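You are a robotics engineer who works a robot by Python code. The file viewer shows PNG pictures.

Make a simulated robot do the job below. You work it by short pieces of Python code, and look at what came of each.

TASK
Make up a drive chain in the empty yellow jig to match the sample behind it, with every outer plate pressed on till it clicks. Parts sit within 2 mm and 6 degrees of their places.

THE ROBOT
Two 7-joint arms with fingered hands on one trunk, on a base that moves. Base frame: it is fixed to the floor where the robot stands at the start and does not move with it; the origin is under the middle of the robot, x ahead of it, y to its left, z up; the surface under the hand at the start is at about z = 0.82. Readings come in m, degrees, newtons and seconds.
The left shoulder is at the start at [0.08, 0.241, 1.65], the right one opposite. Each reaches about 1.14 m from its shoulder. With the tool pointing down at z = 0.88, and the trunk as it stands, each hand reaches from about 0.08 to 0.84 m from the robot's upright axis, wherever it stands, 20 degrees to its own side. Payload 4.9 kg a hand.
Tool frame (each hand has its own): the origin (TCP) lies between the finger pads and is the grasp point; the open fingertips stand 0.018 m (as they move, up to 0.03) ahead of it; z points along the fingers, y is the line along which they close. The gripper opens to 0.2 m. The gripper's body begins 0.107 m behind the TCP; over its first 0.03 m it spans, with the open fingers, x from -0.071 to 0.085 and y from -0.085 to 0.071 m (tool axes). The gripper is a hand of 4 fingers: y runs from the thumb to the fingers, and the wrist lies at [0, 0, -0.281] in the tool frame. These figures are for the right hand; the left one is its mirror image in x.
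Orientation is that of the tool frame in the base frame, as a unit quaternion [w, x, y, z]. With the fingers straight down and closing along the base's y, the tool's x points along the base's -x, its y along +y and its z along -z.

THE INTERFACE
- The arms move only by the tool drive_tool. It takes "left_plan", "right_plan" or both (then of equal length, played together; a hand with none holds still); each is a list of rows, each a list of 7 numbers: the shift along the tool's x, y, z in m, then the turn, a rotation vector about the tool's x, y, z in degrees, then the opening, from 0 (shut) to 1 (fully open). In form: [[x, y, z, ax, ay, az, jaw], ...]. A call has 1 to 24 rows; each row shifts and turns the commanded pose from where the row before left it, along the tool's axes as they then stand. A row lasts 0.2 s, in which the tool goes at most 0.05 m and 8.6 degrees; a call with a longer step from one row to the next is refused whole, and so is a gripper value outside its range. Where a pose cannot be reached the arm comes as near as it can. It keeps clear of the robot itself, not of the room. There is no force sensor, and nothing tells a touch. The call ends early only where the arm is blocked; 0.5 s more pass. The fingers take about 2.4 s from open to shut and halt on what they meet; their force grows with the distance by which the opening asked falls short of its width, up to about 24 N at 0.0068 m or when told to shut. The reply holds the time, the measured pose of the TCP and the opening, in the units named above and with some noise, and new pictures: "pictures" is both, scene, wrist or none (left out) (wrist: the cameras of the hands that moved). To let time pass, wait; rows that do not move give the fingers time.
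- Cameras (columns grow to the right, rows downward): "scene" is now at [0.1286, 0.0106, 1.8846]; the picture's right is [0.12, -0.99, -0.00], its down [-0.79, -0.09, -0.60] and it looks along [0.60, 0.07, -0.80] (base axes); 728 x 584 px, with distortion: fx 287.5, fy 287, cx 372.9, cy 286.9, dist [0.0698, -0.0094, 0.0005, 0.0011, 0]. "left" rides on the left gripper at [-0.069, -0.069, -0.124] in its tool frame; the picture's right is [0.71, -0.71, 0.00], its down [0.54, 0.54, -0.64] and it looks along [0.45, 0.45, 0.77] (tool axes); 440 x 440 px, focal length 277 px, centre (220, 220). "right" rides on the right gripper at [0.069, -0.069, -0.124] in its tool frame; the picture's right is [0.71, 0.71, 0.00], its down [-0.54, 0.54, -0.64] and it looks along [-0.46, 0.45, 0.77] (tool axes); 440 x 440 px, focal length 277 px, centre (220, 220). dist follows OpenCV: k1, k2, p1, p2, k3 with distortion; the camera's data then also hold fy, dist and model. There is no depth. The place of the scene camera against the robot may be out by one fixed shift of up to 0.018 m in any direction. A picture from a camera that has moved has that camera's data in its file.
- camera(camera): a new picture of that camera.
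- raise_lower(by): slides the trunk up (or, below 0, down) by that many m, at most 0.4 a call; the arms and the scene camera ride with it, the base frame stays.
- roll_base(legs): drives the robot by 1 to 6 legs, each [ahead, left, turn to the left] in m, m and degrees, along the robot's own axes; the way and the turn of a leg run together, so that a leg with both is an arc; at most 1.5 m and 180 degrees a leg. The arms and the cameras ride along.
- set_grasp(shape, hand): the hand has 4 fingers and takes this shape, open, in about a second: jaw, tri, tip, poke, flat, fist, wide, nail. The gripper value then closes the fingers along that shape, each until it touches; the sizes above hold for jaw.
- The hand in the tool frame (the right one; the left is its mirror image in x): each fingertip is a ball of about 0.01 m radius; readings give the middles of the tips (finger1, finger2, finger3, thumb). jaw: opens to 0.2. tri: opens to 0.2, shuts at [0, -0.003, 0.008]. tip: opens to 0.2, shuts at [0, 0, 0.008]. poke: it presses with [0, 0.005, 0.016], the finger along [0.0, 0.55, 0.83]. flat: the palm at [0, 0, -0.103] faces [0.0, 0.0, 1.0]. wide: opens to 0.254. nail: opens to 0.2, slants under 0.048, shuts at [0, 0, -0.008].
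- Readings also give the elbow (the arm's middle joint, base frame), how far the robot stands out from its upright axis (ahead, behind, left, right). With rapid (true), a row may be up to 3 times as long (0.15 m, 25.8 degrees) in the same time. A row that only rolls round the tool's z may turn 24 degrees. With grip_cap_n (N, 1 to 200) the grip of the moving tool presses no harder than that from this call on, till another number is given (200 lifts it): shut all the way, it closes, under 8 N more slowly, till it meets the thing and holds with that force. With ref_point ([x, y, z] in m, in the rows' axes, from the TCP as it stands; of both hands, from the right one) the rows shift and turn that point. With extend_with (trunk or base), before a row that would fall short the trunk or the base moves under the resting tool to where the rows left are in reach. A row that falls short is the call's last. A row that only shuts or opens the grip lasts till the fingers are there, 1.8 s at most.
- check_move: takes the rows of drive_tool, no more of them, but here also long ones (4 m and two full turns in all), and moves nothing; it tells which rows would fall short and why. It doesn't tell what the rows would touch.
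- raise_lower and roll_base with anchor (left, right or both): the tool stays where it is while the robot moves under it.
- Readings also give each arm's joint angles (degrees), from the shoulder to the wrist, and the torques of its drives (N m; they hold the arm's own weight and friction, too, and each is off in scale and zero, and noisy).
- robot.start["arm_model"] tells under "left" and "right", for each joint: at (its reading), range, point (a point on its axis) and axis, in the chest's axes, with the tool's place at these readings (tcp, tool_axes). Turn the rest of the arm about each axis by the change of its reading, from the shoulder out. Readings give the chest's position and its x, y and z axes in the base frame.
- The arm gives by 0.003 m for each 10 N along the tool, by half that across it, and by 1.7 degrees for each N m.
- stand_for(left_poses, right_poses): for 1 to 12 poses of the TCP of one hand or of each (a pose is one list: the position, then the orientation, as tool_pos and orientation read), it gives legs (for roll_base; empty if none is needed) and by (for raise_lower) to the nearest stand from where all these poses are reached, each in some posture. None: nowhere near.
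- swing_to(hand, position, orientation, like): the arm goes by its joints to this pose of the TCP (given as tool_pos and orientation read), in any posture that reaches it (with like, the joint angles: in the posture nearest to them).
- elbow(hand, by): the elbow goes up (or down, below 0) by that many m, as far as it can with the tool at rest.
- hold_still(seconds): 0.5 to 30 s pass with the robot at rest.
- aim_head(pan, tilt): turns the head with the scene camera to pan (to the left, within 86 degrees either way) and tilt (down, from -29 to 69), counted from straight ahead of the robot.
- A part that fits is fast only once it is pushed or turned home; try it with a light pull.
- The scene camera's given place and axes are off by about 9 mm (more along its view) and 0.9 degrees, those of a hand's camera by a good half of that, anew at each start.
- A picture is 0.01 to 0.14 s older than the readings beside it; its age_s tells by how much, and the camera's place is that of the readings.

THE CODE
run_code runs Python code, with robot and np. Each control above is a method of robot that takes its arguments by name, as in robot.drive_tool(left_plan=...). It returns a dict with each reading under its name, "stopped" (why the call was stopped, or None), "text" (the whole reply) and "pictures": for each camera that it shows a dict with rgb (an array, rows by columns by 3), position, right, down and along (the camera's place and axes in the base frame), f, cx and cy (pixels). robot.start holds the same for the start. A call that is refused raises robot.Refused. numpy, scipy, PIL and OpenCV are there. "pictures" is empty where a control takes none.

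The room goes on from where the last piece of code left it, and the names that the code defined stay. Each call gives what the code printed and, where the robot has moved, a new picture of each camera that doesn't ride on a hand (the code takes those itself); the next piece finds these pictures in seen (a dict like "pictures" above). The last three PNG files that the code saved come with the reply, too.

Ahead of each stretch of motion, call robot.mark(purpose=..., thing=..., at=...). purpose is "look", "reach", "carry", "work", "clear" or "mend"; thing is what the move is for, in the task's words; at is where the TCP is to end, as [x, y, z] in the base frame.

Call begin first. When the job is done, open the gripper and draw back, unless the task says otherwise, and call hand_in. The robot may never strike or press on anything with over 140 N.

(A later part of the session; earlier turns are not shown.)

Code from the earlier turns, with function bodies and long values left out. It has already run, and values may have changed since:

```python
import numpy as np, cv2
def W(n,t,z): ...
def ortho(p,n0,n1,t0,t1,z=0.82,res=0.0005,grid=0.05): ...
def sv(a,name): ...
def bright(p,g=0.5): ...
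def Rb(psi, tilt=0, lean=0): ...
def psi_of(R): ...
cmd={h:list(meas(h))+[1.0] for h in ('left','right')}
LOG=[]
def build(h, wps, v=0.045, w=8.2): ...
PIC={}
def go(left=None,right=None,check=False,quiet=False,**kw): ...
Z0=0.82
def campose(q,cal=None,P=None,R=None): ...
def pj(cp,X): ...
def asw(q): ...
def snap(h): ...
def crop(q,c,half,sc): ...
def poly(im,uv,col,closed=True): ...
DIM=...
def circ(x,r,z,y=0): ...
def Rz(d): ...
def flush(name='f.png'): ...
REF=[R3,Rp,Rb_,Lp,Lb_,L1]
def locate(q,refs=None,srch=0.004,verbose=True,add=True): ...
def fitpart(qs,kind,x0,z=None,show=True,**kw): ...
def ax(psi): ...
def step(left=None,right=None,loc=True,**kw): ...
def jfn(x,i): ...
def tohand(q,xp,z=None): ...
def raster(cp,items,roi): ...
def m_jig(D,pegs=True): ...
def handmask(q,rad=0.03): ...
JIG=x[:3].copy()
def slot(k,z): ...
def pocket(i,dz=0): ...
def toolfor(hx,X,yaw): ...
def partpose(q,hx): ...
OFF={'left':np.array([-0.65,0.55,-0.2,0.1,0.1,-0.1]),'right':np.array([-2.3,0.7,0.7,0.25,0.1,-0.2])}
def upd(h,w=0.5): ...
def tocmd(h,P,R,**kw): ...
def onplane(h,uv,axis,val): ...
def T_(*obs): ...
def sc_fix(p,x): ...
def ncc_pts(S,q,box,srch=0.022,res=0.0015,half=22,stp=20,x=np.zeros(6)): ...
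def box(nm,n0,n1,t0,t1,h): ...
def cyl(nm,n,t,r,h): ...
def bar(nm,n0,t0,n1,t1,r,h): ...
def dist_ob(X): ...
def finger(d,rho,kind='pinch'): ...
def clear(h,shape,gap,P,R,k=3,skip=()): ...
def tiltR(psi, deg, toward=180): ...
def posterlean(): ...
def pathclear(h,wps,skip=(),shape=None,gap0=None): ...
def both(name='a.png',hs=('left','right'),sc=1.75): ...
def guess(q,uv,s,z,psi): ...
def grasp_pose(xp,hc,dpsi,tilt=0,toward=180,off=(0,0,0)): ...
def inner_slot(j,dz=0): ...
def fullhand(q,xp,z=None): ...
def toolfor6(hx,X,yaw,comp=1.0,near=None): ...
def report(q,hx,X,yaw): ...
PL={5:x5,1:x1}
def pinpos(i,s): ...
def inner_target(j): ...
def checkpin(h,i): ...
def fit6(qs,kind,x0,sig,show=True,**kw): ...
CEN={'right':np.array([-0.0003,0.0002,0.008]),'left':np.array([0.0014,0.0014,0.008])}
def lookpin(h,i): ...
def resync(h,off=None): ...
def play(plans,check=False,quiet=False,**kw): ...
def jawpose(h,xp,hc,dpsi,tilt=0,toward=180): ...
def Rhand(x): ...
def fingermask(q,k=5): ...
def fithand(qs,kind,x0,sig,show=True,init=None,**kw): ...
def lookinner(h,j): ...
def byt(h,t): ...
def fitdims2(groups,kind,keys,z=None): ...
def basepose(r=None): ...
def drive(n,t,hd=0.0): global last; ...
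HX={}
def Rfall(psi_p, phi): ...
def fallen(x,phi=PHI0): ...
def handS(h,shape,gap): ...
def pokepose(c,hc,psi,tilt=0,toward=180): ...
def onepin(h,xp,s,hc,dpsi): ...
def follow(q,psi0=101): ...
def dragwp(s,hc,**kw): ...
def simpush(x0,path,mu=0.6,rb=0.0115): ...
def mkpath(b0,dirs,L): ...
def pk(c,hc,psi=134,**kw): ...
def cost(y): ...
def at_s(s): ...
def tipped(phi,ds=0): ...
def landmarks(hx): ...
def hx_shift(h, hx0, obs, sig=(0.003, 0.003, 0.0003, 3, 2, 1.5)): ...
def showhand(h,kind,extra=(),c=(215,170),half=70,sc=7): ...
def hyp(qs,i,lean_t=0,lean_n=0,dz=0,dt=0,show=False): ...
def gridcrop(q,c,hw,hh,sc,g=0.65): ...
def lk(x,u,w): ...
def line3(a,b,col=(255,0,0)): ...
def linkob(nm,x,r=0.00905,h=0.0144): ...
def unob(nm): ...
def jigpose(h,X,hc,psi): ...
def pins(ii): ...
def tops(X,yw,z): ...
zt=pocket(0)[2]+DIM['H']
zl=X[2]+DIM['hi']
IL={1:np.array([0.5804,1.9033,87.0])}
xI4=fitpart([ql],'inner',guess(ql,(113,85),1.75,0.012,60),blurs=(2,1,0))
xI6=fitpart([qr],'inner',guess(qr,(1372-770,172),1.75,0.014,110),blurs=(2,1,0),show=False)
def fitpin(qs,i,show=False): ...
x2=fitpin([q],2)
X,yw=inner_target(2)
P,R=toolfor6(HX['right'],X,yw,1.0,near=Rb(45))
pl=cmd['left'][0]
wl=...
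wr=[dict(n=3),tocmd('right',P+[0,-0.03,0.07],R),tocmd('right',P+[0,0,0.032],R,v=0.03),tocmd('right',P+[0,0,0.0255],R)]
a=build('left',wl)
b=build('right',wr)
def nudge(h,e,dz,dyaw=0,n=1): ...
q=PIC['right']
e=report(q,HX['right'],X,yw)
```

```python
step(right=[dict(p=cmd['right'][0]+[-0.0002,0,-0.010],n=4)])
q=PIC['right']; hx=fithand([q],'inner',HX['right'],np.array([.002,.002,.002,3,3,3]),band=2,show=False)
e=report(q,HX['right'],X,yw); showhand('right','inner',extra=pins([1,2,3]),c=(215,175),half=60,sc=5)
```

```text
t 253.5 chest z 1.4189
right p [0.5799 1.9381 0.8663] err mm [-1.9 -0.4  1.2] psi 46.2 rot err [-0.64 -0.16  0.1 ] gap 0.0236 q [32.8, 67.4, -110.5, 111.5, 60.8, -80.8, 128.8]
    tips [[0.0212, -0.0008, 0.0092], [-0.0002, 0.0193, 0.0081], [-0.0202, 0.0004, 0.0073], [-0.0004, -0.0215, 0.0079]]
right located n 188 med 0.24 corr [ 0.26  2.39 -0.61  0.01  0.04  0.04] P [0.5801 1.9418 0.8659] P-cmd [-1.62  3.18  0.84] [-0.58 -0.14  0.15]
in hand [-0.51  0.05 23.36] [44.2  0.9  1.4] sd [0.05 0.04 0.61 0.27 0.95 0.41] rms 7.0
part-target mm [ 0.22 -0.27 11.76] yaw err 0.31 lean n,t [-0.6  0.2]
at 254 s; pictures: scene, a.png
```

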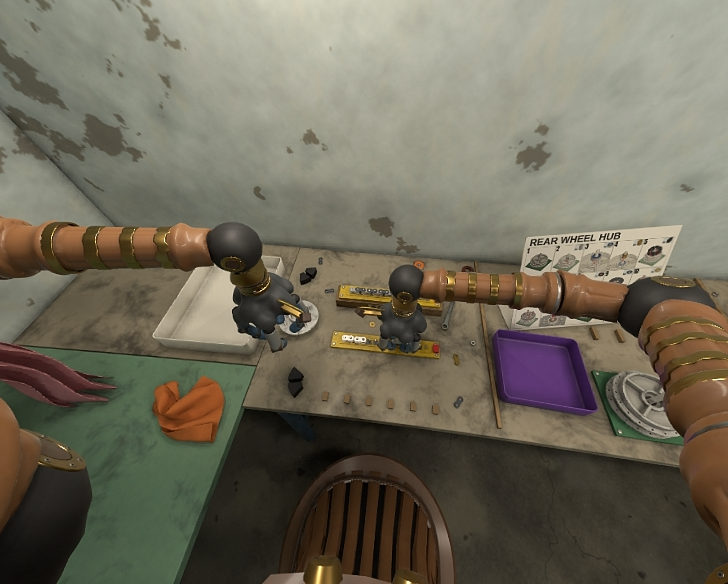

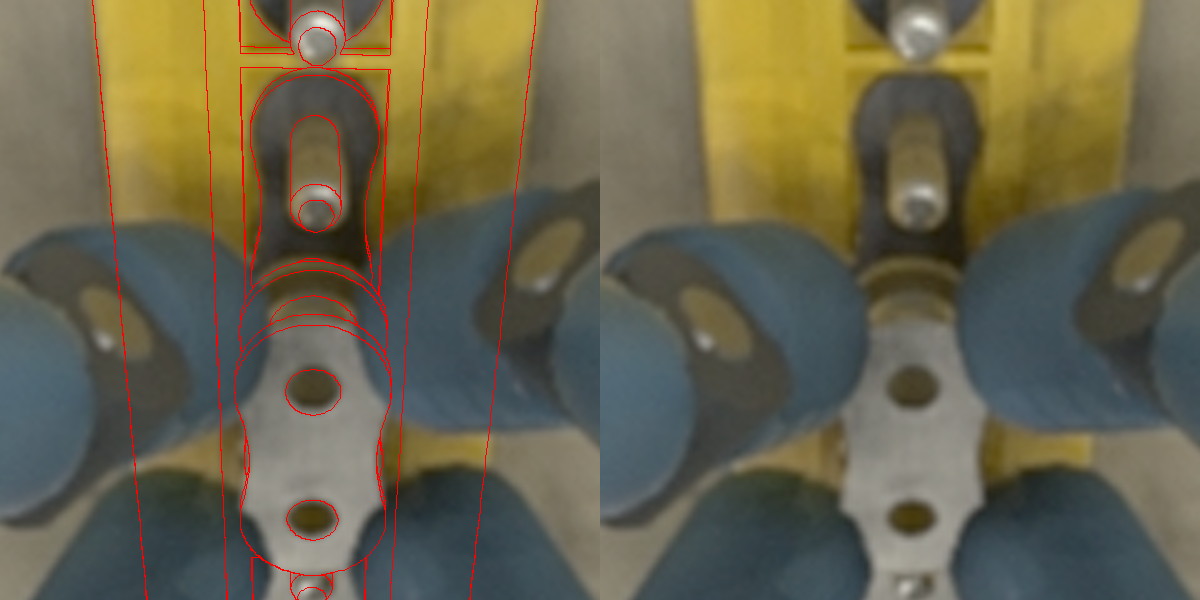

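```python
step(right=[dict(p=cmd['right'][0]+[0,0.0002,-0.0105],n=4),dict(n=1),dict(g=0.19,n=3)])
def seat(h,j):
    q=PIC[h]; X=inner_slot(j)
    x=fit6([q],'inner',np.r_[X,JIG[2],0,0],[.002,.002,.0003,3,1,1],blurs=(0.8,0),show=False); print((x[:3]-X)*1e3); IL[j]=np.r_[x[:2],x[3]]
    cp=campose(q); c=pj(cp,X+[0,0,.014]); im,f=crop(bright(q,0.8),c,45,9)
    for Pc in tops(x,x[3],zt): poly(im,f(pj(cp,circ(0,DIM['rt'],0)+Pc)),(255,0,0))
    for Pc in tops(x,x[3],zl): poly(im,f(pj(cp,circ(0,DIM['rhi'],0)+Pc)),(0,255,0))
    sv(im,'a.png')
seat('right',2)
```

```text
t 256.0 chest z 1.4189
right p [0.5804 1.94   0.8562] err mm [-1.3  1.2  1.6] psi 46.2 rot err [-0.64 -0.16  0.1 ] gap 0.0375 q [32.8, 66.6, -111.1, 110.6, 59.9, -80.3, 128.4]
    tips [[0.0292, 0.0002, 0.0087], [-0.0001, 0.0302, 0.0073], [-0.0282, 0.0003, 0.0082], [-0.0003, -0.0294, 0.0081]]
right located n 125 med 0.31 corr [-0.16  1.25 -0.98  0.03 -0.01  0.04] P [0.5802 1.9418 0.8556] P-cmd [-1.56  3.03  1.08] [-0.64 -0.23  0.12]
inner [0.5799 1.9419 0.8309] yaw, lean n,t [89.1  0.6  1.7] sd [0.17 0.2  0.2  0.28 0.66 0.42] rms 11.2
[-0.1799  0.6689  0.3041]
at 256 s; pictures: scene, a.png
```

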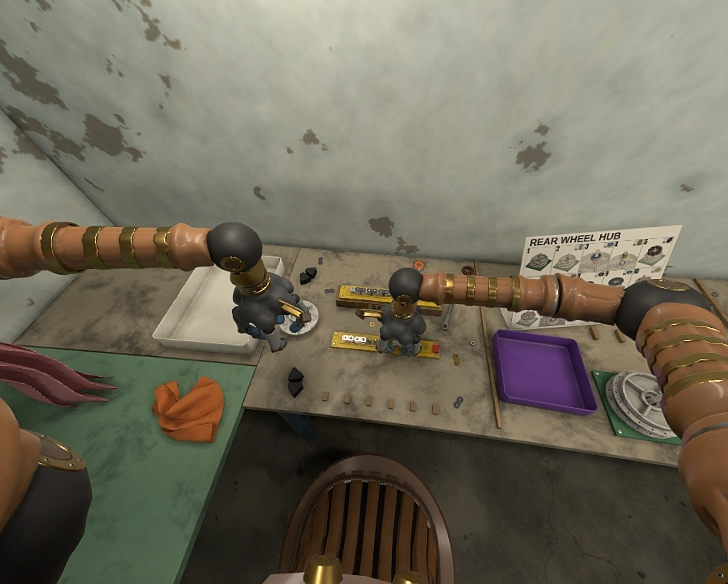

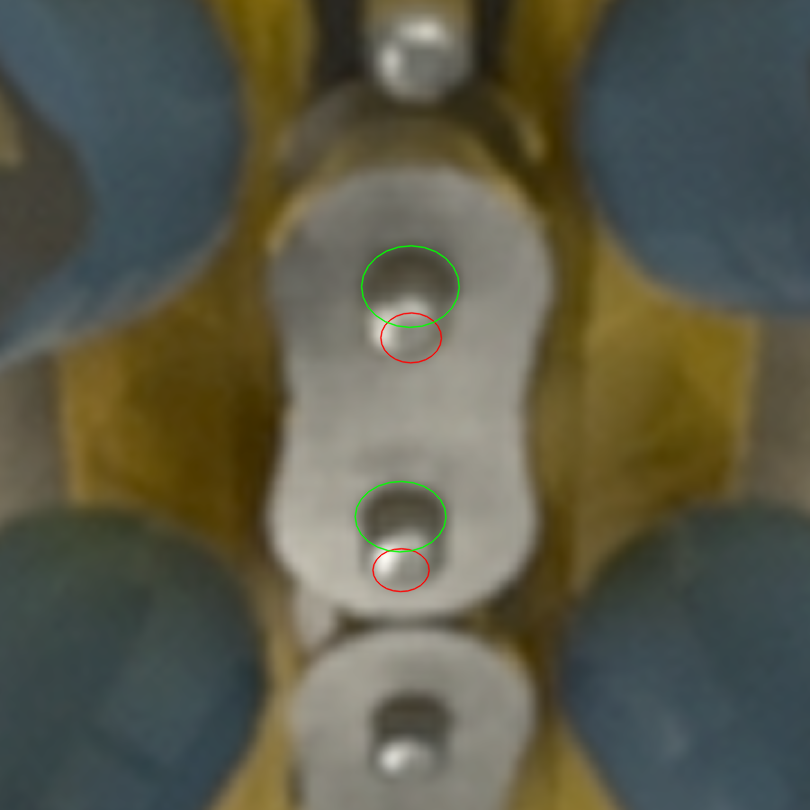

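```python
robot.mark(purpose='clear',thing='inner link',at=list(W(0.60,1.87,1.02)))
pr=cmd['right'][0]
step(right=[dict(p=pr+[0,0,0.012]),dict(p=pr+[0,0,0.045]),dict(p=[0.60,1.87,1.02],R=Rb(70),g=0.18)],loc=True)
robot.mark(purpose='reach',thing='inner links',at=list(W(0.835,0.99,0.87)))
drive(0.055,1.02)
for h in cmd: locate(snap(h),srch=0.008); upd(h,1)
# divider and stand edges from earlier close pictures
qa=[v for v in LOG if v['h']=='right' and abs(v.get('time',0)-227.8)<0.06][0]
sv(ortho(asw(bright(qa,0.7)),0.78,0.88,0.92,1.03,z=Z0+0.012,res=0.00013,grid=0.01),'a.png')
sv(ortho(asw(PIC['left']),0.40,0.54,1.06,1.22,z=Z0+0.010,res=0.00018,grid=0.01),'b.png')
```

```text
t 257.8 chest z 1.4191
right p [0.5975 1.872  1.0219] err mm [-2.5  2.   1.9] psi 69.8 rot err [-0.4  -0.56 -0.22] gap 0.0358 q [40.7, 81.7, -100.9, 122.7, 76.3, -85.8, 103.3]
    tips [[0.0275, -0.0004, 0.008], [0.0, 0.0273, 0.0079], [-0.0282, 0.0003, 0.0082], [-0.0003, -0.0274, 0.0079]]
right located n 388 med 0.18 corr [ 0.15  0.72 -0.53  0.08 -0.01  0.02] P [0.598  1.8744 1.0216] P-cmd [-2.05  4.43  1.57] [-0.34 -0.51 -0.22]
base [0.0638 1.0163 0.    ] 0.4 None t 262.9
left located n 72 med 0.13 corr [-1.75 -1.33 -0.68 -0.05  0.08  0.04] P [0.4961 1.2851 1.0175] P-cmd [-0.67  2.19 -2.45] [-0.39  0.57  0.77]
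right located n 116 med 0.77 corr [ 0.83  0.11 -2.92 -0.16 -0.01  0.09] P [0.5997 0.9266 1.019 ] P-cmd [-2.67  2.93 -0.99] [-0.68 -0.37 -0.17]
at 263 s; pictures: scene, a.png, b.png
```

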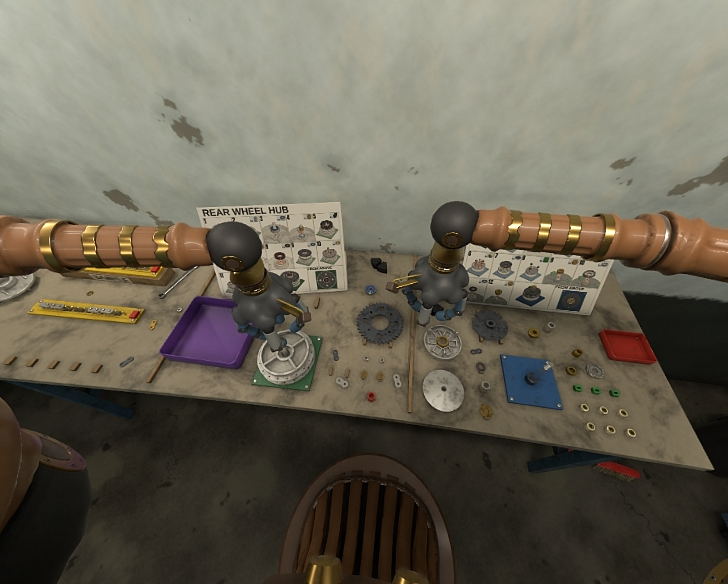

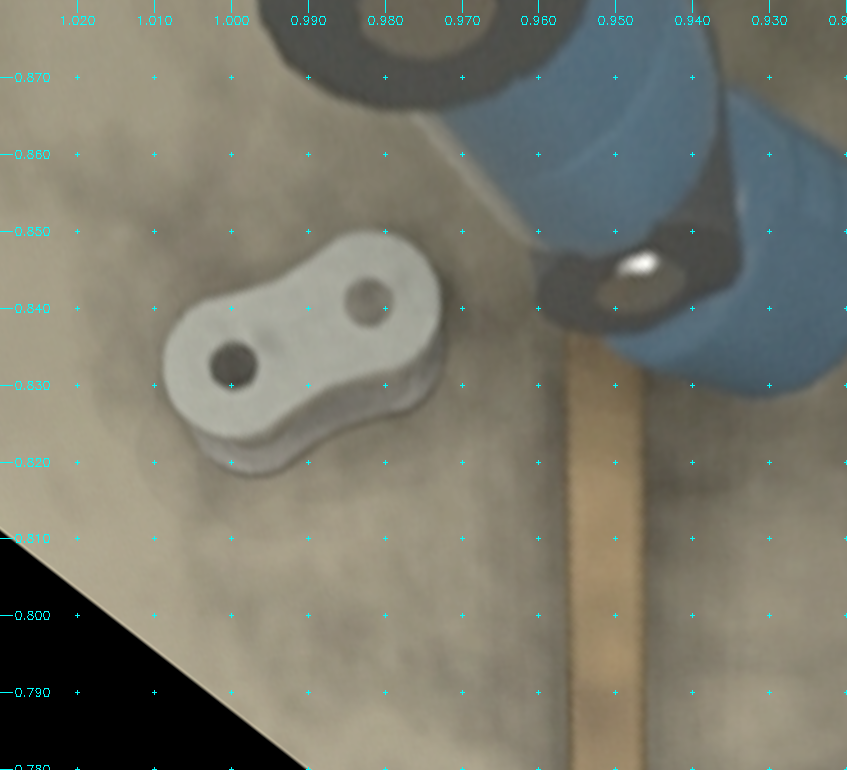

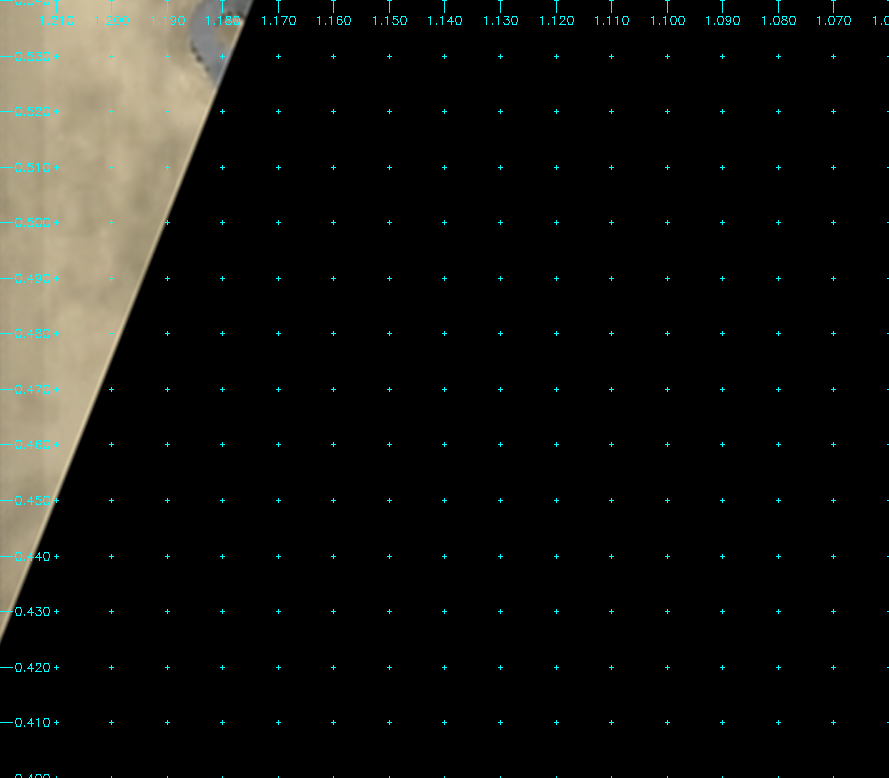

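```python
qb=min([v for v in REF if v['h']=='left'],key=lambda v:np.linalg.norm(v['P']-[0.4913,1.2912,1.0177]))
sv(ortho(asw(qb),0.40,0.56,1.06,1.24,z=Z0+0.010,res=0.0002,grid=0.01),'b.png')
box('div2',0.395,0.965,0.945,0.9562,0.012)
OFF['right'][:3]=[-3,2,3]
Pr,Rr=jawpose('right',lk(xI6,0,-0.0012),0.015,-45); print(psi_of(Rr),clear('right','jaw',0.032,Pr,Rr))
Pl,Rl=jawpose('left',xI4,0.0148,45); print(psi_of(Rl),clear('left','jaw',0.038,Pl,Rl))
wr=[tocmd('right',Pr+[-0.03,-0.005,0.10],Rr,g=0.16),tocmd('right',Pr+[0,0,0.026],Rr,v=0.03)]
wl=[tocmd('left',Pl+[0.0,0.03,0.15],Rl,g=0.19),tocmd('left',Pl+[0,0,0.026],Rl,v=0.035)]
pathclear('right',wr); pathclear('left',wl); r=go(wl,wr,check=True)
```

```text
70.18831026638122 [(-0.4, 'div2'), (19.1, 'damp3'), (49.2, 'nutx'), ('low', 3.5)]
111.61677587506136 [(0.9, 'st1.13'), (10.5, 'gw1.08'), (14.5, 'st1.18'), ('low', 3.3)]
right path clearance (19.2, 'div2', 'row', 8, 'of', 9) low 29.2
left path clearance (21.6, 'st1.13', 'row', 6, 'of', 7) low 29.0
every row is in reach
left fingertips at the last pose, as now bent (base frame): [[1.057, 0.564, 0.861], [1.096, 0.584, 0.862], [1.076, 0.623, 0.861], [1.038, 0.603, 0.861]]
right fingertips at the last pose, as now bent (base frame): [[1.299, 0.247, 0.86], [1.289, 0.208, 0.86], [1.25, 0.218, 0.859], [1.26, 0.257, 0.86]]
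at 263 s; pictures: scene, b.png
```

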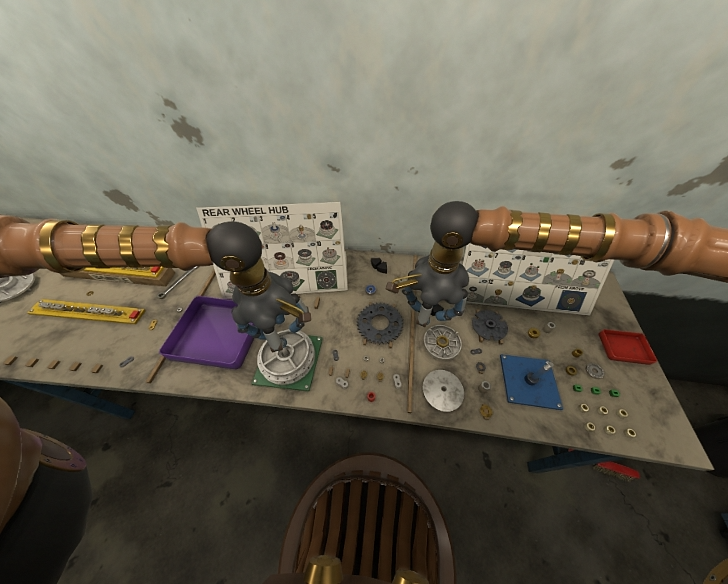

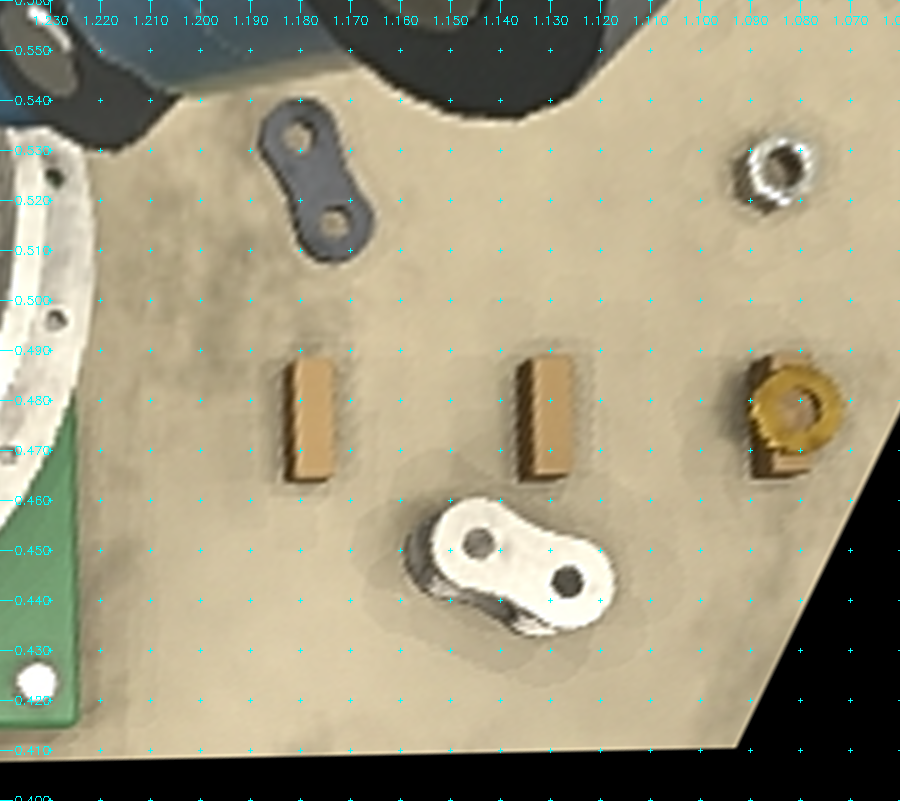

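```python
box('st1.13',0.466,0.489,1.1255,1.1338,0.010); box('st1.18',0.465,0.488,1.1735,1.1815,0.010)
step(wl,wr); upd('left',1); upd('right',1)
xI4=fitpart([PIC['left']],'inner',xI4,blurs=(2,1,0)); xI6=fitpart([PIC['right']],'inner',xI6,blurs=(2,1,0)); flush(); both()
```

```text
t 265.9 chest z 1.4189
left p [0.4483 1.136  0.8699] err mm [1.7 2.5 0.2] psi 111.7 rot err [-0.28  0.54  0.9 ] gap 0.0373 q [47.6, 69.3, -124.5, 132.8, 50.9, -81.6, 116.4]
    tips [[-0.0291, -0.0002, 0.0079], [0.0001, 0.0297, 0.0085], [0.0278, -0.0001, 0.0085], [-0.0005, -0.0293, 0.0077]]
right p [0.8382 0.9878 0.8681] err mm [-1.2 -1.5  3.6] psi 70.1 rot err [-0.58 -0.44 -0.21] gap 0.0312 q [16.6, 71.8, -99.3, 65.7, 76.5, -74.1, 72.7]
    tips [[0.0246, 0.0, 0.0087], [0.0003, 0.0256, 0.0078], [-0.0254, -0.0001, 0.0077], [0.0011, -0.0254, 0.0076]]
left located n 33 med 0.27 corr [-1.21 -2.14 -0.9  -0.    0.01  0.  ] P [0.4471 1.1338 0.8687] P-cmd [ 0.49  0.22 -1.03] [-0.28  0.56  0.96]
right not located 0 P [0.837  0.9893 0.8681] P-cmd [-2.45 -0.    3.63]
inner [ 0.4467  1.1377 66.3786] sd [0.03 0.03 0.15] rms 10.8
inner [  0.8354   0.9895 114.9276] sd [0.05 0.05 0.25] rms 6.0
at 266 s; pictures: scene, f.png, a.png
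```

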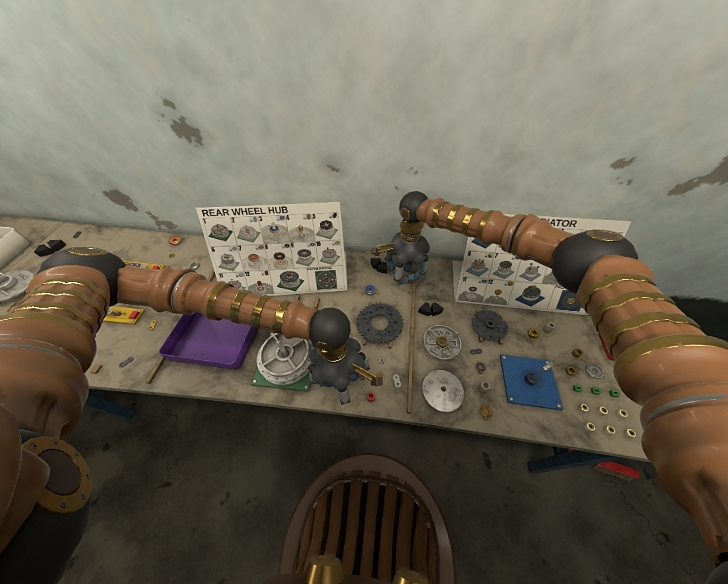

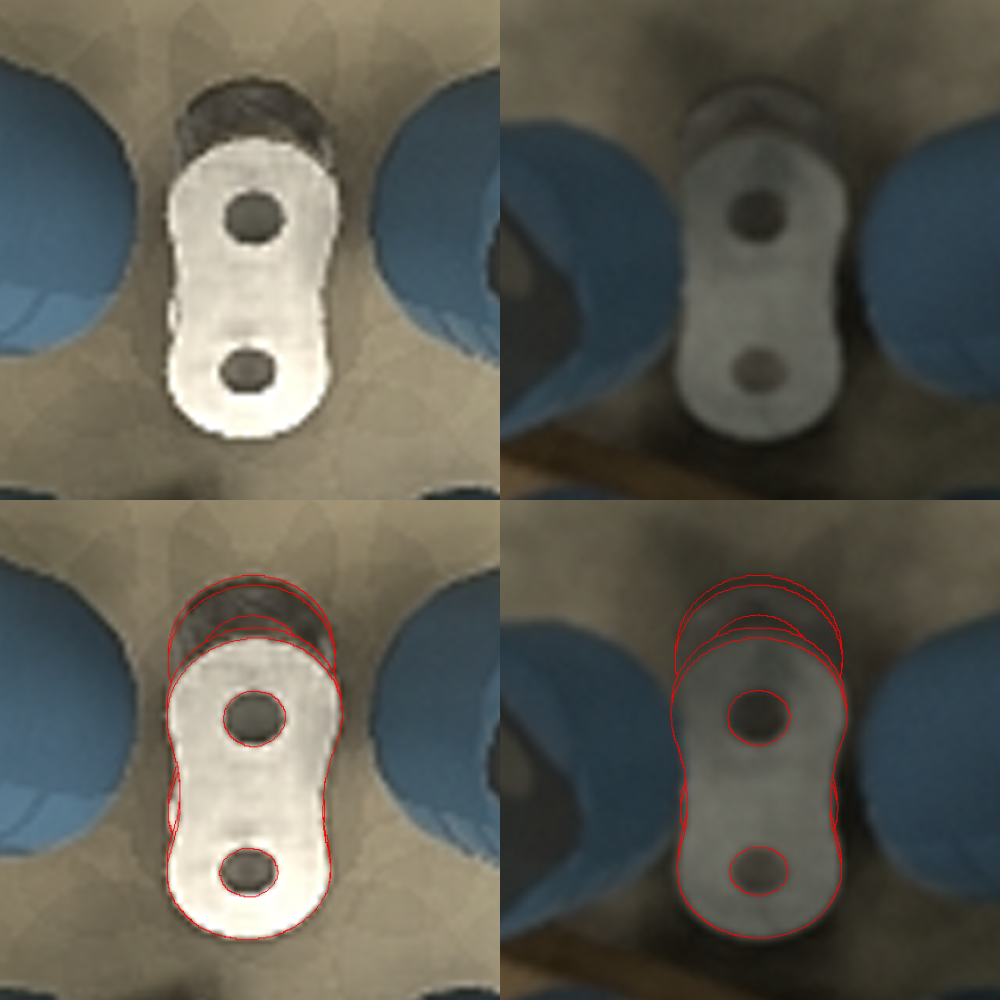

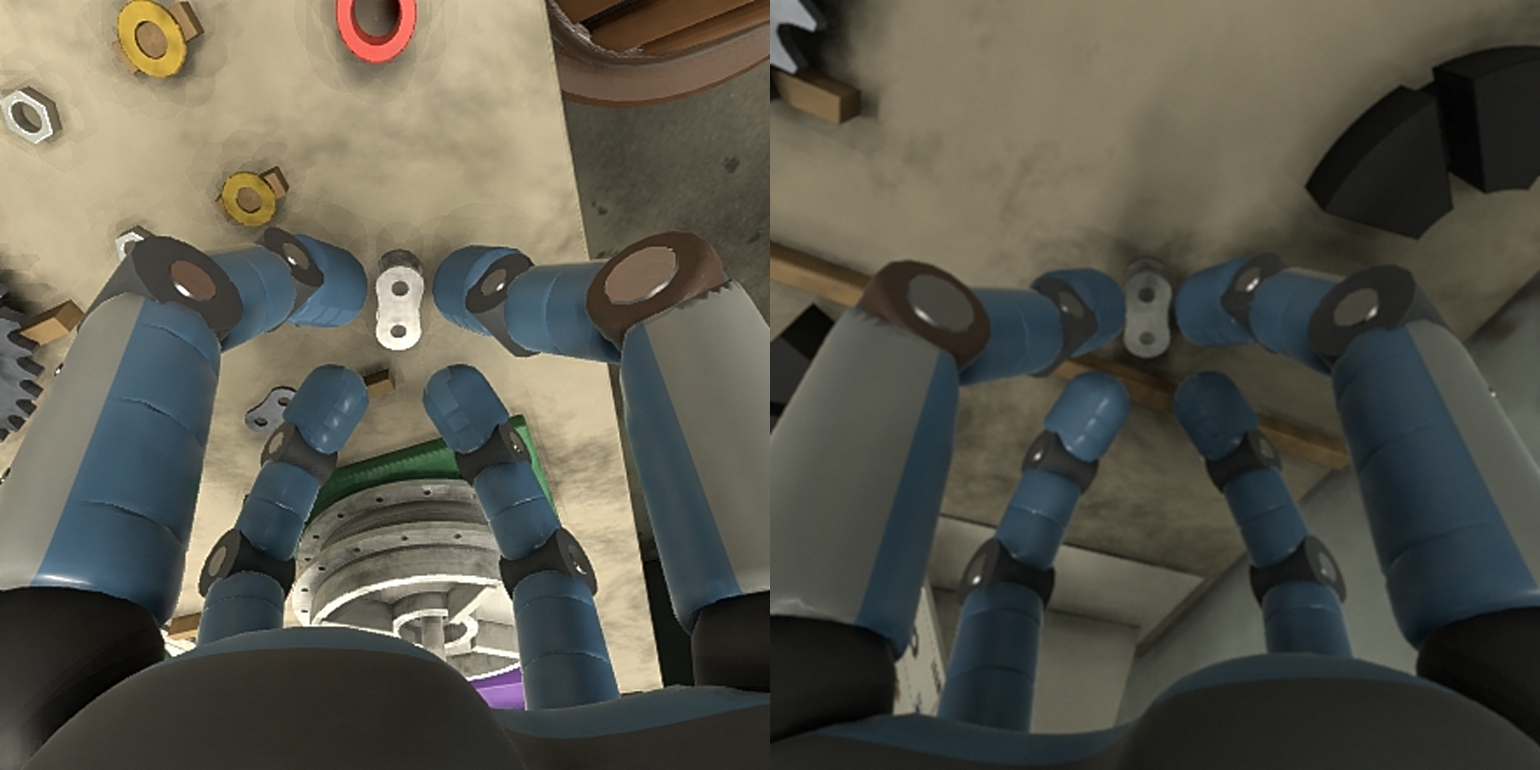

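```python
OFF['right'][2]-=0.4
def offs(x,d,ang): return np.r_[x[:2]+ax(ang)[:2]*d,x[2]]
Pr,Rr=jawpose('right',offs(xI6,0.0007,70),0.015,-45); Pl,Rl=jawpose('left',xI4,0.0148,45)
step([tocmd('left',Pl+[0,0,0.017],Rl,n=1),tocmd('left',Pl,Rl,n=3)],[tocmd('right',Pr+[0,0,0.017],Rr,n=1),tocmd('right',Pr+[0,0,0.007],Rr,n=3)])
def inh(h,xp,kind='inner',show=True):
    x=fithand([PIC[h]],kind,fullhand(PIC[h],xp),np.array([.003,.003,.0007,4,0.5,0.5]),band=2,show=show); return x
H0={'left':inh('left',xI4),'right':inh('right',xI6)}; flush()
print(PIC['right']['R']@np.r_[H0['right'][:2]-CEN['right'][:2],0]*1e3)
```

```text
t 267.2 chest z 1.4187
left p [0.4456 1.1377 0.8419] err mm [ 0.2  2.  -0.4] psi 111.3 rot err [-0.28  0.56  0.84] gap 0.0373 q [47.5, 68.3, -127.3, 130.2, 48.6, -79.2, 115.4]
    tips [[-0.0291, -0.0002, 0.0079], [0.0001, 0.0297, 0.0085], [0.0278, -0.0001, 0.0085], [-0.0005, -0.0293, 0.0077]]
right p [0.838  0.989  0.8493] err mm [ 0.  -1.5  4.1] psi 70.1 rot err [-0.49 -0.41 -0.04] gap 0.0312 q [15.7, 70.8, -100.3, 63.7, 76.4, -72.5, 71.9]
    tips [[0.0246, 0.0, 0.0087], [0.0003, 0.0256, 0.0078], [-0.0254, -0.0001, 0.0077], [0.0011, -0.0254, 0.0076]]
left located n 37 med 0.41 corr [-0.67 -2.27 -1.37  0.01  0.01 -0.03] P [0.4459 1.1354 0.8413] P-cmd [ 0.54 -0.3  -0.97] [-0.26  0.6   0.84]
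right located n 34 med 0.21 corr [-0.48 -0.14 -0.8  -0.04 -0.02  0.  ] P [0.8363 0.9902 0.8475] P-cmd [-1.66 -0.37  2.23] [-0.6  -0.45 -0.06]
in hand [ 2.69  2.13 24.04] [-44.9  -0.1  -0.4] sd [0.02 0.02 0.27 0.1  0.24 0.18] rms 9.4
in hand [-1.03 -0.71 28.72] [45.6  0.5  0.2] sd [0.04 0.04 0.55 0.2  0.41 0.28] rms 6.1
[-1.104  -0.3732 -0.0005]
at 267 s; pictures: scene, f.png
```

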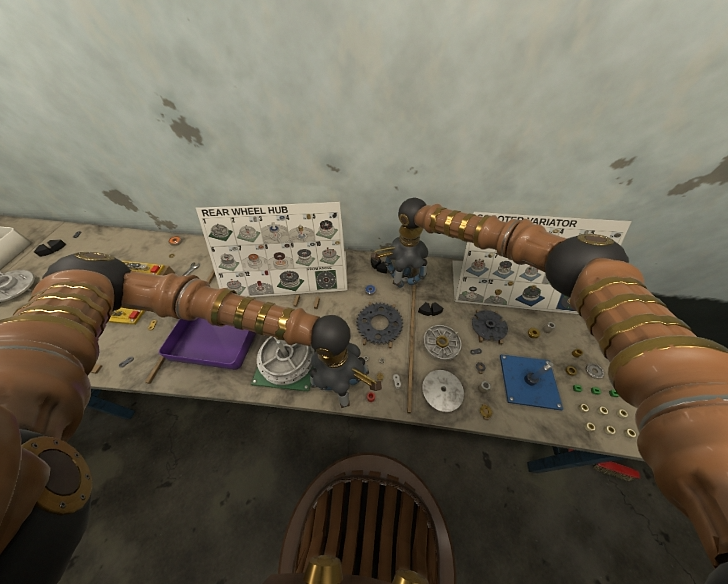

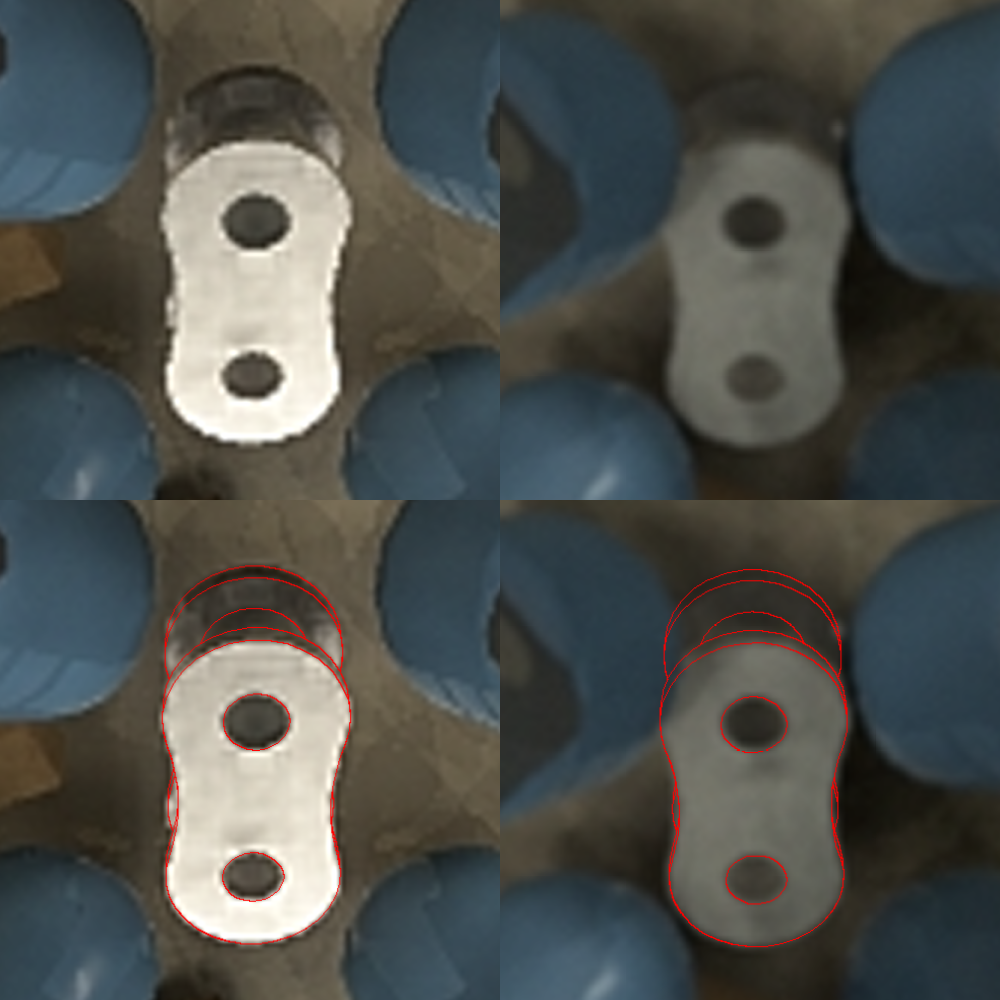

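```python
pl=cmd['left'][0]+cmd['left'][1]@np.array([0.0011,0.0006,0.0007]); pr=cmd['right'][0]+[-0.0009,0.0003,-0.0058]
step([dict(p=pl,n=2),dict(n=1),dict(g=0.0,n=6)],[dict(p=pr+[0,0,0.003]),dict(p=pr),dict(n=1),dict(g=0.0,n=6)],grip_cap_n=6)
for h,xp in (('left',xI4),('right',xI6)):
    HX[h]=fithand([PIC[h]],'inner',fullhand(PIC[h],xp),np.array([.003,.003,.0008,5,3,3]),band=2,show=False)
robot.mark(purpose='carry',thing='inner links',at=list(W(0.58,2.0,0.86)))
step([dict(p=cmd['left'][0]+[0,0,0.015],n=3)],[dict(p=cmd['right'][0]+[0,0.001,0.015],n=3)])
for h in cmd: HX[h]=fithand([PIC[h]],'inner',HX[h],np.array([.002,.002,.002,5,4,4]),band=2)
flush()
```

```text
t 269.7 chest z 1.4186
left p [0.4463 1.1391 0.8406] err mm [ 0.8  2.2 -1. ] psi 111.3 rot err [-0.39  0.59  0.84] gap 0.0219 q [47.8, 68.4, -127.5, 130.3, 48.5, -79.0, 115.2]
    tips [[-0.021, 0.0021, 0.0091], [-0.0008, 0.0214, 0.0086], [0.02, -0.0003, 0.0081], [-0.0004, -0.0197, 0.008]]
right p [0.8359 0.9906 0.8418] err mm [-1.2 -0.2  2.4] psi 70.1 rot err [-0.49 -0.41 -0.04] gap 0.0246 q [15.5, 70.3, -100.3, 63.3, 76.1, -72.1, 71.9]
    tips [[0.0209, 0.0, 0.0079], [0.0007, 0.0204, 0.0084], [-0.0209, -0.0004, 0.0065], [-0.0003, -0.0221, 0.0082]]
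left located n 56 med 0.35 corr [-1.31 -0.95  0.34  0.02  0.01  0.05] P [0.4459 1.1372 0.8409] P-cmd [ 0.32  0.31 -0.7 ] [-0.35  0.57  0.9 ]
right located n 66 med 0.33 corr [ 0.31 -0.92  0.38  0.02 -0.01 -0.01] P [0.8353 0.9911 0.8424] P-cmd [-1.8   0.27  2.96] [-0.5 -0.5 -0. ]
in hand [ 2.2   2.21 22.8 ] [-44.9   1.1  -1.2] sd [0.02 0.02 0.33 0.15 0.53 0.21] rms 9.7
in hand [-1.08  1.29 23.21] [45.4  0.6  2.1] sd [0.06 0.04 0.69 0.29 0.85 0.38] rms 4.6
t 270.7 chest z 1.4186
left p [0.4462 1.1381 0.8571] err mm [0.7 1.2 0.5] psi 111.4 rot err [-0.39  0.59  1.  ] gap 0.0219 q [47.9, 69.0, -126.1, 131.8, 49.7, -80.2, 115.5]
    tips [[-0.0218, 0.0008, 0.0081], [-0.0008, 0.0214, 0.0086], [0.02, -0.0003, 0.0081], [-0.0004, -0.0197, 0.008]]
right p [0.8344 0.9924 0.8572] err mm [-2.6  0.6  2.8] psi 70.0 rot err [-0.49 -0.41 -0.18] gap 0.0247 q [16.1, 71.1, -99.7, 65.0, 76.1, -73.4, 72.7]
    tips [[0.0209, 0.0, 0.0079], [0.0007, 0.0204, 0.0084], [-0.0209, 0.0003, 0.0072], [-0.0003, -0.0221, 0.0082]]
left located n 87 med 0.37 corr [-1.07 -1.59 -0.81 -0.07 -0.05 -0.04] P [0.4457 1.1369 0.8559] P-cmd [ 0.16  0.01 -0.71] [-0.39  0.5   0.91]
right located n 140 med 0.24 corr [ 0.56 -0.74 -0.27 -0.03 -0.07  0.05] P [0.8345 0.9922 0.8567] P-cmd [-2.56  0.39  2.26] [-0.55 -0.56 -0.1 ]
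in hand [ 1.69  2.14 22.49] [-45.9   0.2  -0.5] sd [0.02 0.02 0.38 0.13 0.55 0.24] rms 9.4
in hand [-0.1   0.07 21.24] [45.2  1.   1. ] sd [0.04 0.03 0.48 0.2  0.72 0.3 ] rms 4.5
at 271 s; pictures: scene, f.png
```

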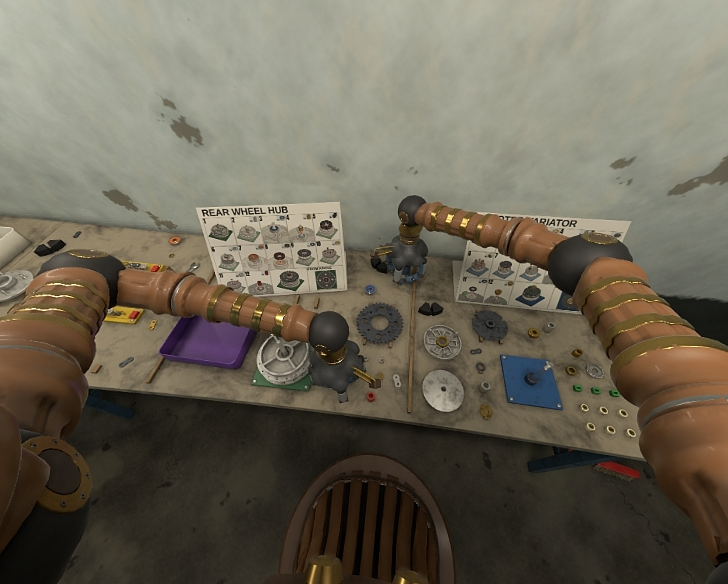

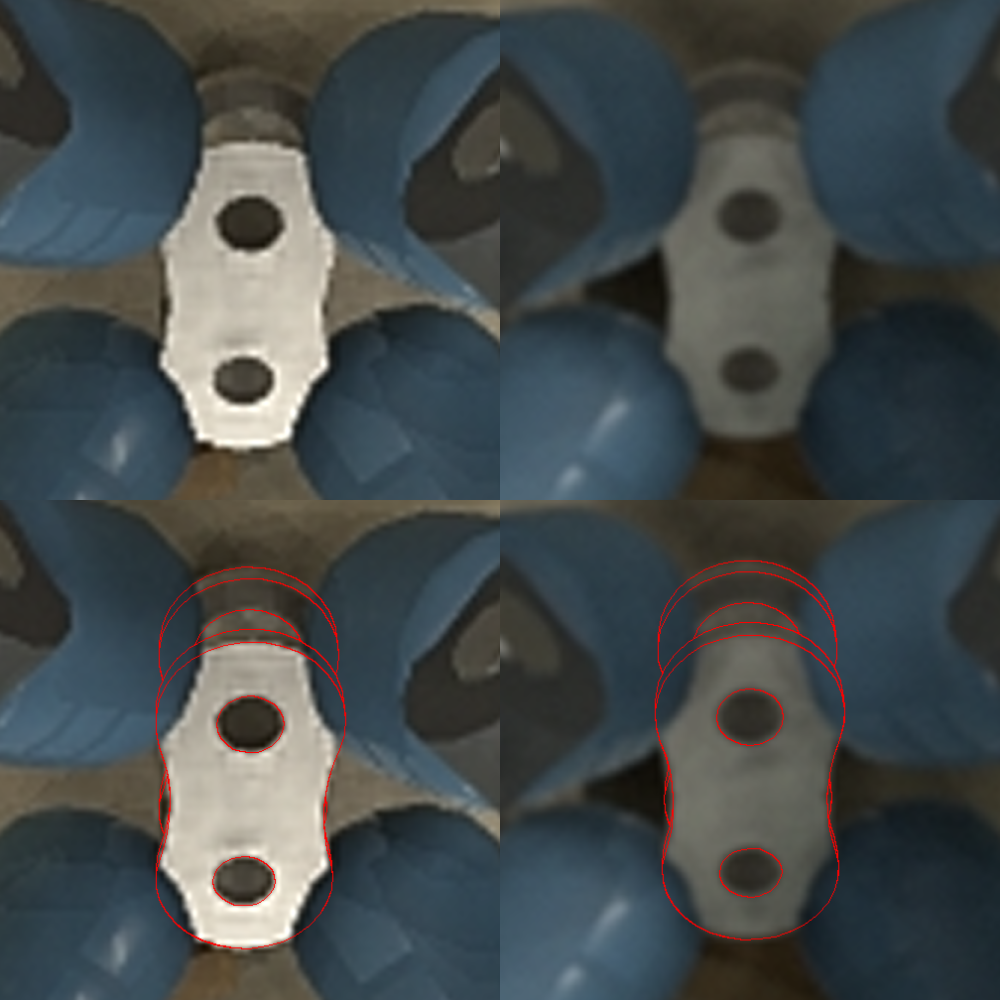

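```python
pl=cmd['left'][0]; pr=cmd['right'][0]
wl=[dict(p=pl+[0,0,0.05],n=2),dict(p=[0.49,1.11,0.98],R=Rb(125)),dict(p=[0.56,1.07,1.02],R=Rb(136))]
wr=[dict(p=pr+[0,0,0.04],n=1),dict(p=[0.76,0.94,1.0],R=Rb(62)),dict(p=[0.66,0.83,1.02],R=Rb(52)),dict(p=[0.57,0.75,1.02],R=Rb(45.5))]
wl=[wl[0],dict(p=[0.46,1.13,0.97],R=Rb(118),n=4),dict(p=[0.56,1.07,1.02],R=Rb(136),n=5)]
pathclear('left',wl,gap0=0.02); pathclear('right',wr,gap0=0.02)
a=build('left',wl); b=build('right',wr); print([round(float(np.linalg.norm((a[min(i,len(a)-1)][0]-b[min(i,len(b)-1)][0])[:2])),3) for i in range(max(len(a),len(b)))])
step(wl,wr)
for h in cmd: hx=fithand([PIC[h]],'inner',HX[h],np.array([.002,.002,.002,5,4,4]),band=2)
flush()
```

```text
left path clearance (34.0, 'st1.13', 'row', 0, 'of', 11) low 42.4
right path clearance (49.9, 'div2', 'row', 0, 'of', 12) low 59.5
[0.418, 0.404, 0.388, 0.373, 0.359, 0.351, 0.327, 0.31, 0.299, 0.293, 0.296, 0.32]
t 274.1 chest z 1.4204
left p [0.5625 1.073  1.0178] err mm [ 2.5  3.  -2.2] psi 136.5 rot err [0.14 0.57 0.53] gap 0.0226 q [37.0, 73.8, -97.3, 124.9, 72.8, -93.4, 134.8]
    tips [[-0.0213, -0.0001, 0.0069], [-0.0002, 0.0217, 0.0084], [0.0204, -0.0002, 0.0078], [-0.0004, -0.0197, 0.008]]
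right p [0.5643 0.7499 1.0222] err mm [-5.7 -0.1  2.2] psi 45.1 rot err [-0.09 -0.24 -0.37] gap 0.0247 q [66.1, 82.4, -103.4, 131.2, 74.9, -85.2, 111.7]
    tips [[0.02, -0.0014, 0.0075], [-0.0005, 0.0207, 0.0086], [-0.021, 0.0002, 0.0082], [-0.0003, -0.0221, 0.0082]]
left located n 217 med 0.22 corr [-0.63 -1.87  0.01 -0.06  0.05  0.01] P [0.5617 1.0709 1.0186] P-cmd [ 1.75  0.91 -1.37] [0.06 0.59 0.63]
right located n 316 med 0.22 corr [ 1.29 -0.23 -2.24 -0.07 -0.03  0.12] P [0.5651 0.7509 1.0195] P-cmd [-4.92  0.94 -0.54] [-0.25 -0.23 -0.23]
in hand [ 2.57  2.46 22.84] [-44.5  -0.7  -0.5] sd [0.03 0.03 0.3  0.15 0.39 0.25] rms 9.8
in hand [ 0.17 -0.34 20.85] [45.5  0.6 -0.8] sd [0.19 0.09 0.93 0.64 1.76 0.75] rms 3.3
at 274 s; pictures: scene, f.png
```

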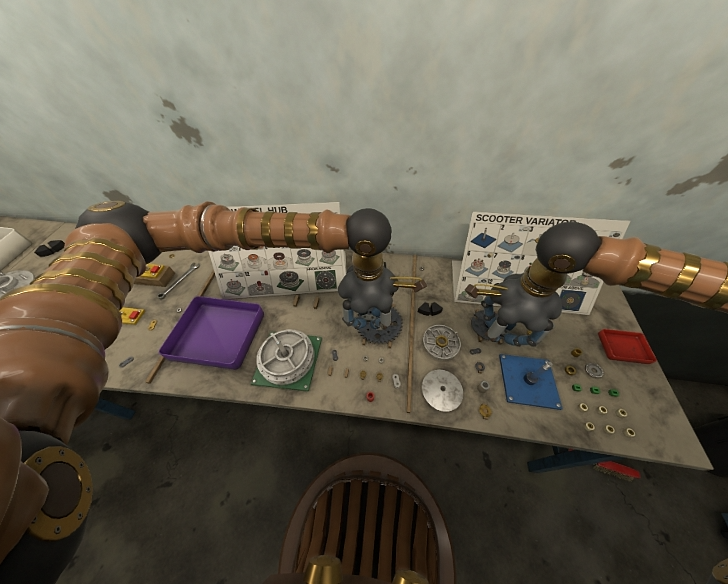

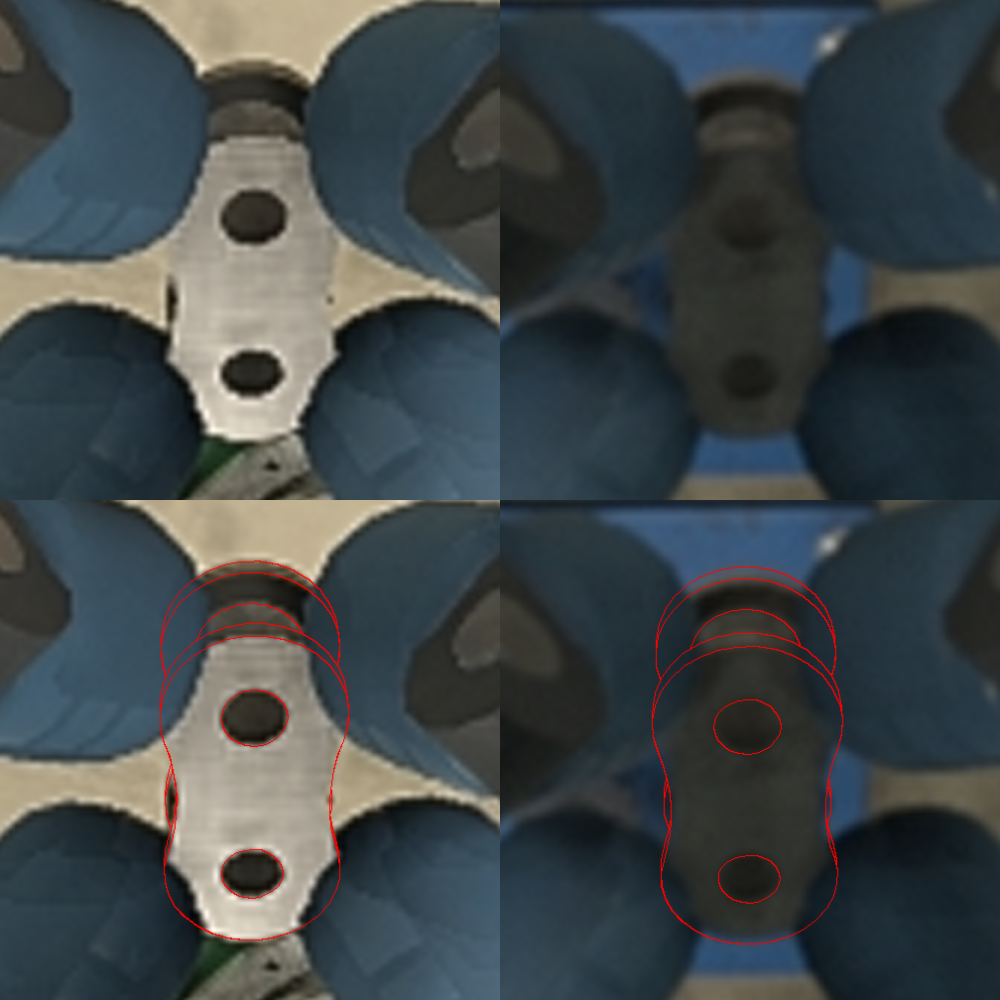

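```python
drive(0.055,1.975)
for h in cmd: locate(snap(h),srch=0.008); upd(h,1)
HX['left']=fithand([PIC['left']],'inner',np.array([.0022,.0022,.0227,-45,0,-0.5]),np.array([.001,.001,.0005,3,1.5,1.5]),band=2,show=False)
q=PIC['left']; x3=fitpin([q],3)
print(PL[3],PL[4])
X,yw=inner_target(4); print(X,yw)
P,R=toolfor6(HX['left'],X,yw,0.7,near=Rb(136)); print(P,psi_of(R))
robot.mark(purpose='carry',thing='inner link',at=list(W(*P)))
step([tocmd('left',P+[0,0,0.05],R),tocmd('left',P+[0,0,0.0245],R,n=2)])
q=PIC['left']
HX['left']=fithand([q],'inner',HX['left'],np.array([.001,.001,.0005,3,1,1]),band=2); flush()
e=report(q,HX['left'],X,yw); showhand('left','inner',extra=pins([2,3,4]),c=(225,160),half=70,sc=5)
```

```text
base [0.0527 1.9786 0.    ] 0.3 None t 279.0
left located n 577 med 0.16 corr [-0.98 -0.37  0.68 -0.12  0.01 -0.03] P [0.5561 2.0372 1.0191] P-cmd [ 1.6   1.76 -0.88] [-0.13  0.46  0.49]
right located n 519 med 0.12 corr [ 1.4  -0.08  0.11  0.07 -0.06  0.  ] P [0.5589 1.7155 1.0218] P-cmd [-3.98  0.2   1.75] [-0.33 -0.22 -0.34]
in hand [ 2.34  2.31 23.15] [-45.3  -0.3  -0.5] sd [0.04 0.04 0.34 0.26 0.37 0.35] rms 8.9
pin [ 0.5792  1.9982 90.0737] sd [0.07 0.08 0.4 ] rms 15.9
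3 [-0.29 -0.25]
[ 0.5795  1.9985 90.4115] [ 0.5792  2.0366 90.5417]
pin distance 19.00
[0.5793 2.0175 0.8306] 90.5705261182247
[0.5795 2.0144 0.8538] 135.86568602749685
t 280.9 chest z 1.4192
left p [0.578  2.0141 0.8764] err mm [ 0.1  1.5 -2.8] psi 136.2 rot err [-0.01  0.63  0.83] gap 0.0225 q [34.3, 65.7, -107.9, 112.0, 60.7, -83.7, 129.1]
    tips [[-0.0218, 0.0, 0.0083], [0.0005, 0.0226, 0.0084], [0.0201, -0.0005, 0.0074], [-0.0004, -0.0197, 0.008]]
left located n 101 med 0.19 corr [ 0.73 -0.72  1.1   0.1  -0.11 -0.01] P [0.5792 2.0134 0.8776] P-cmd [ 1.32  0.76 -1.55] [0.08 0.49 0.76]
in hand [ 2.06  2.36 22.89] [-44.9  -0.4  -0.3] sd [0.05 0.05 0.38 0.32 0.44 0.45] rms 10.2
part-target mm [-0.07 -1.07 24.1 ] yaw err 0.70 lean n,t [-0.2 -0.2]
at 281 s; pictures: scene, f.png, a.png
```

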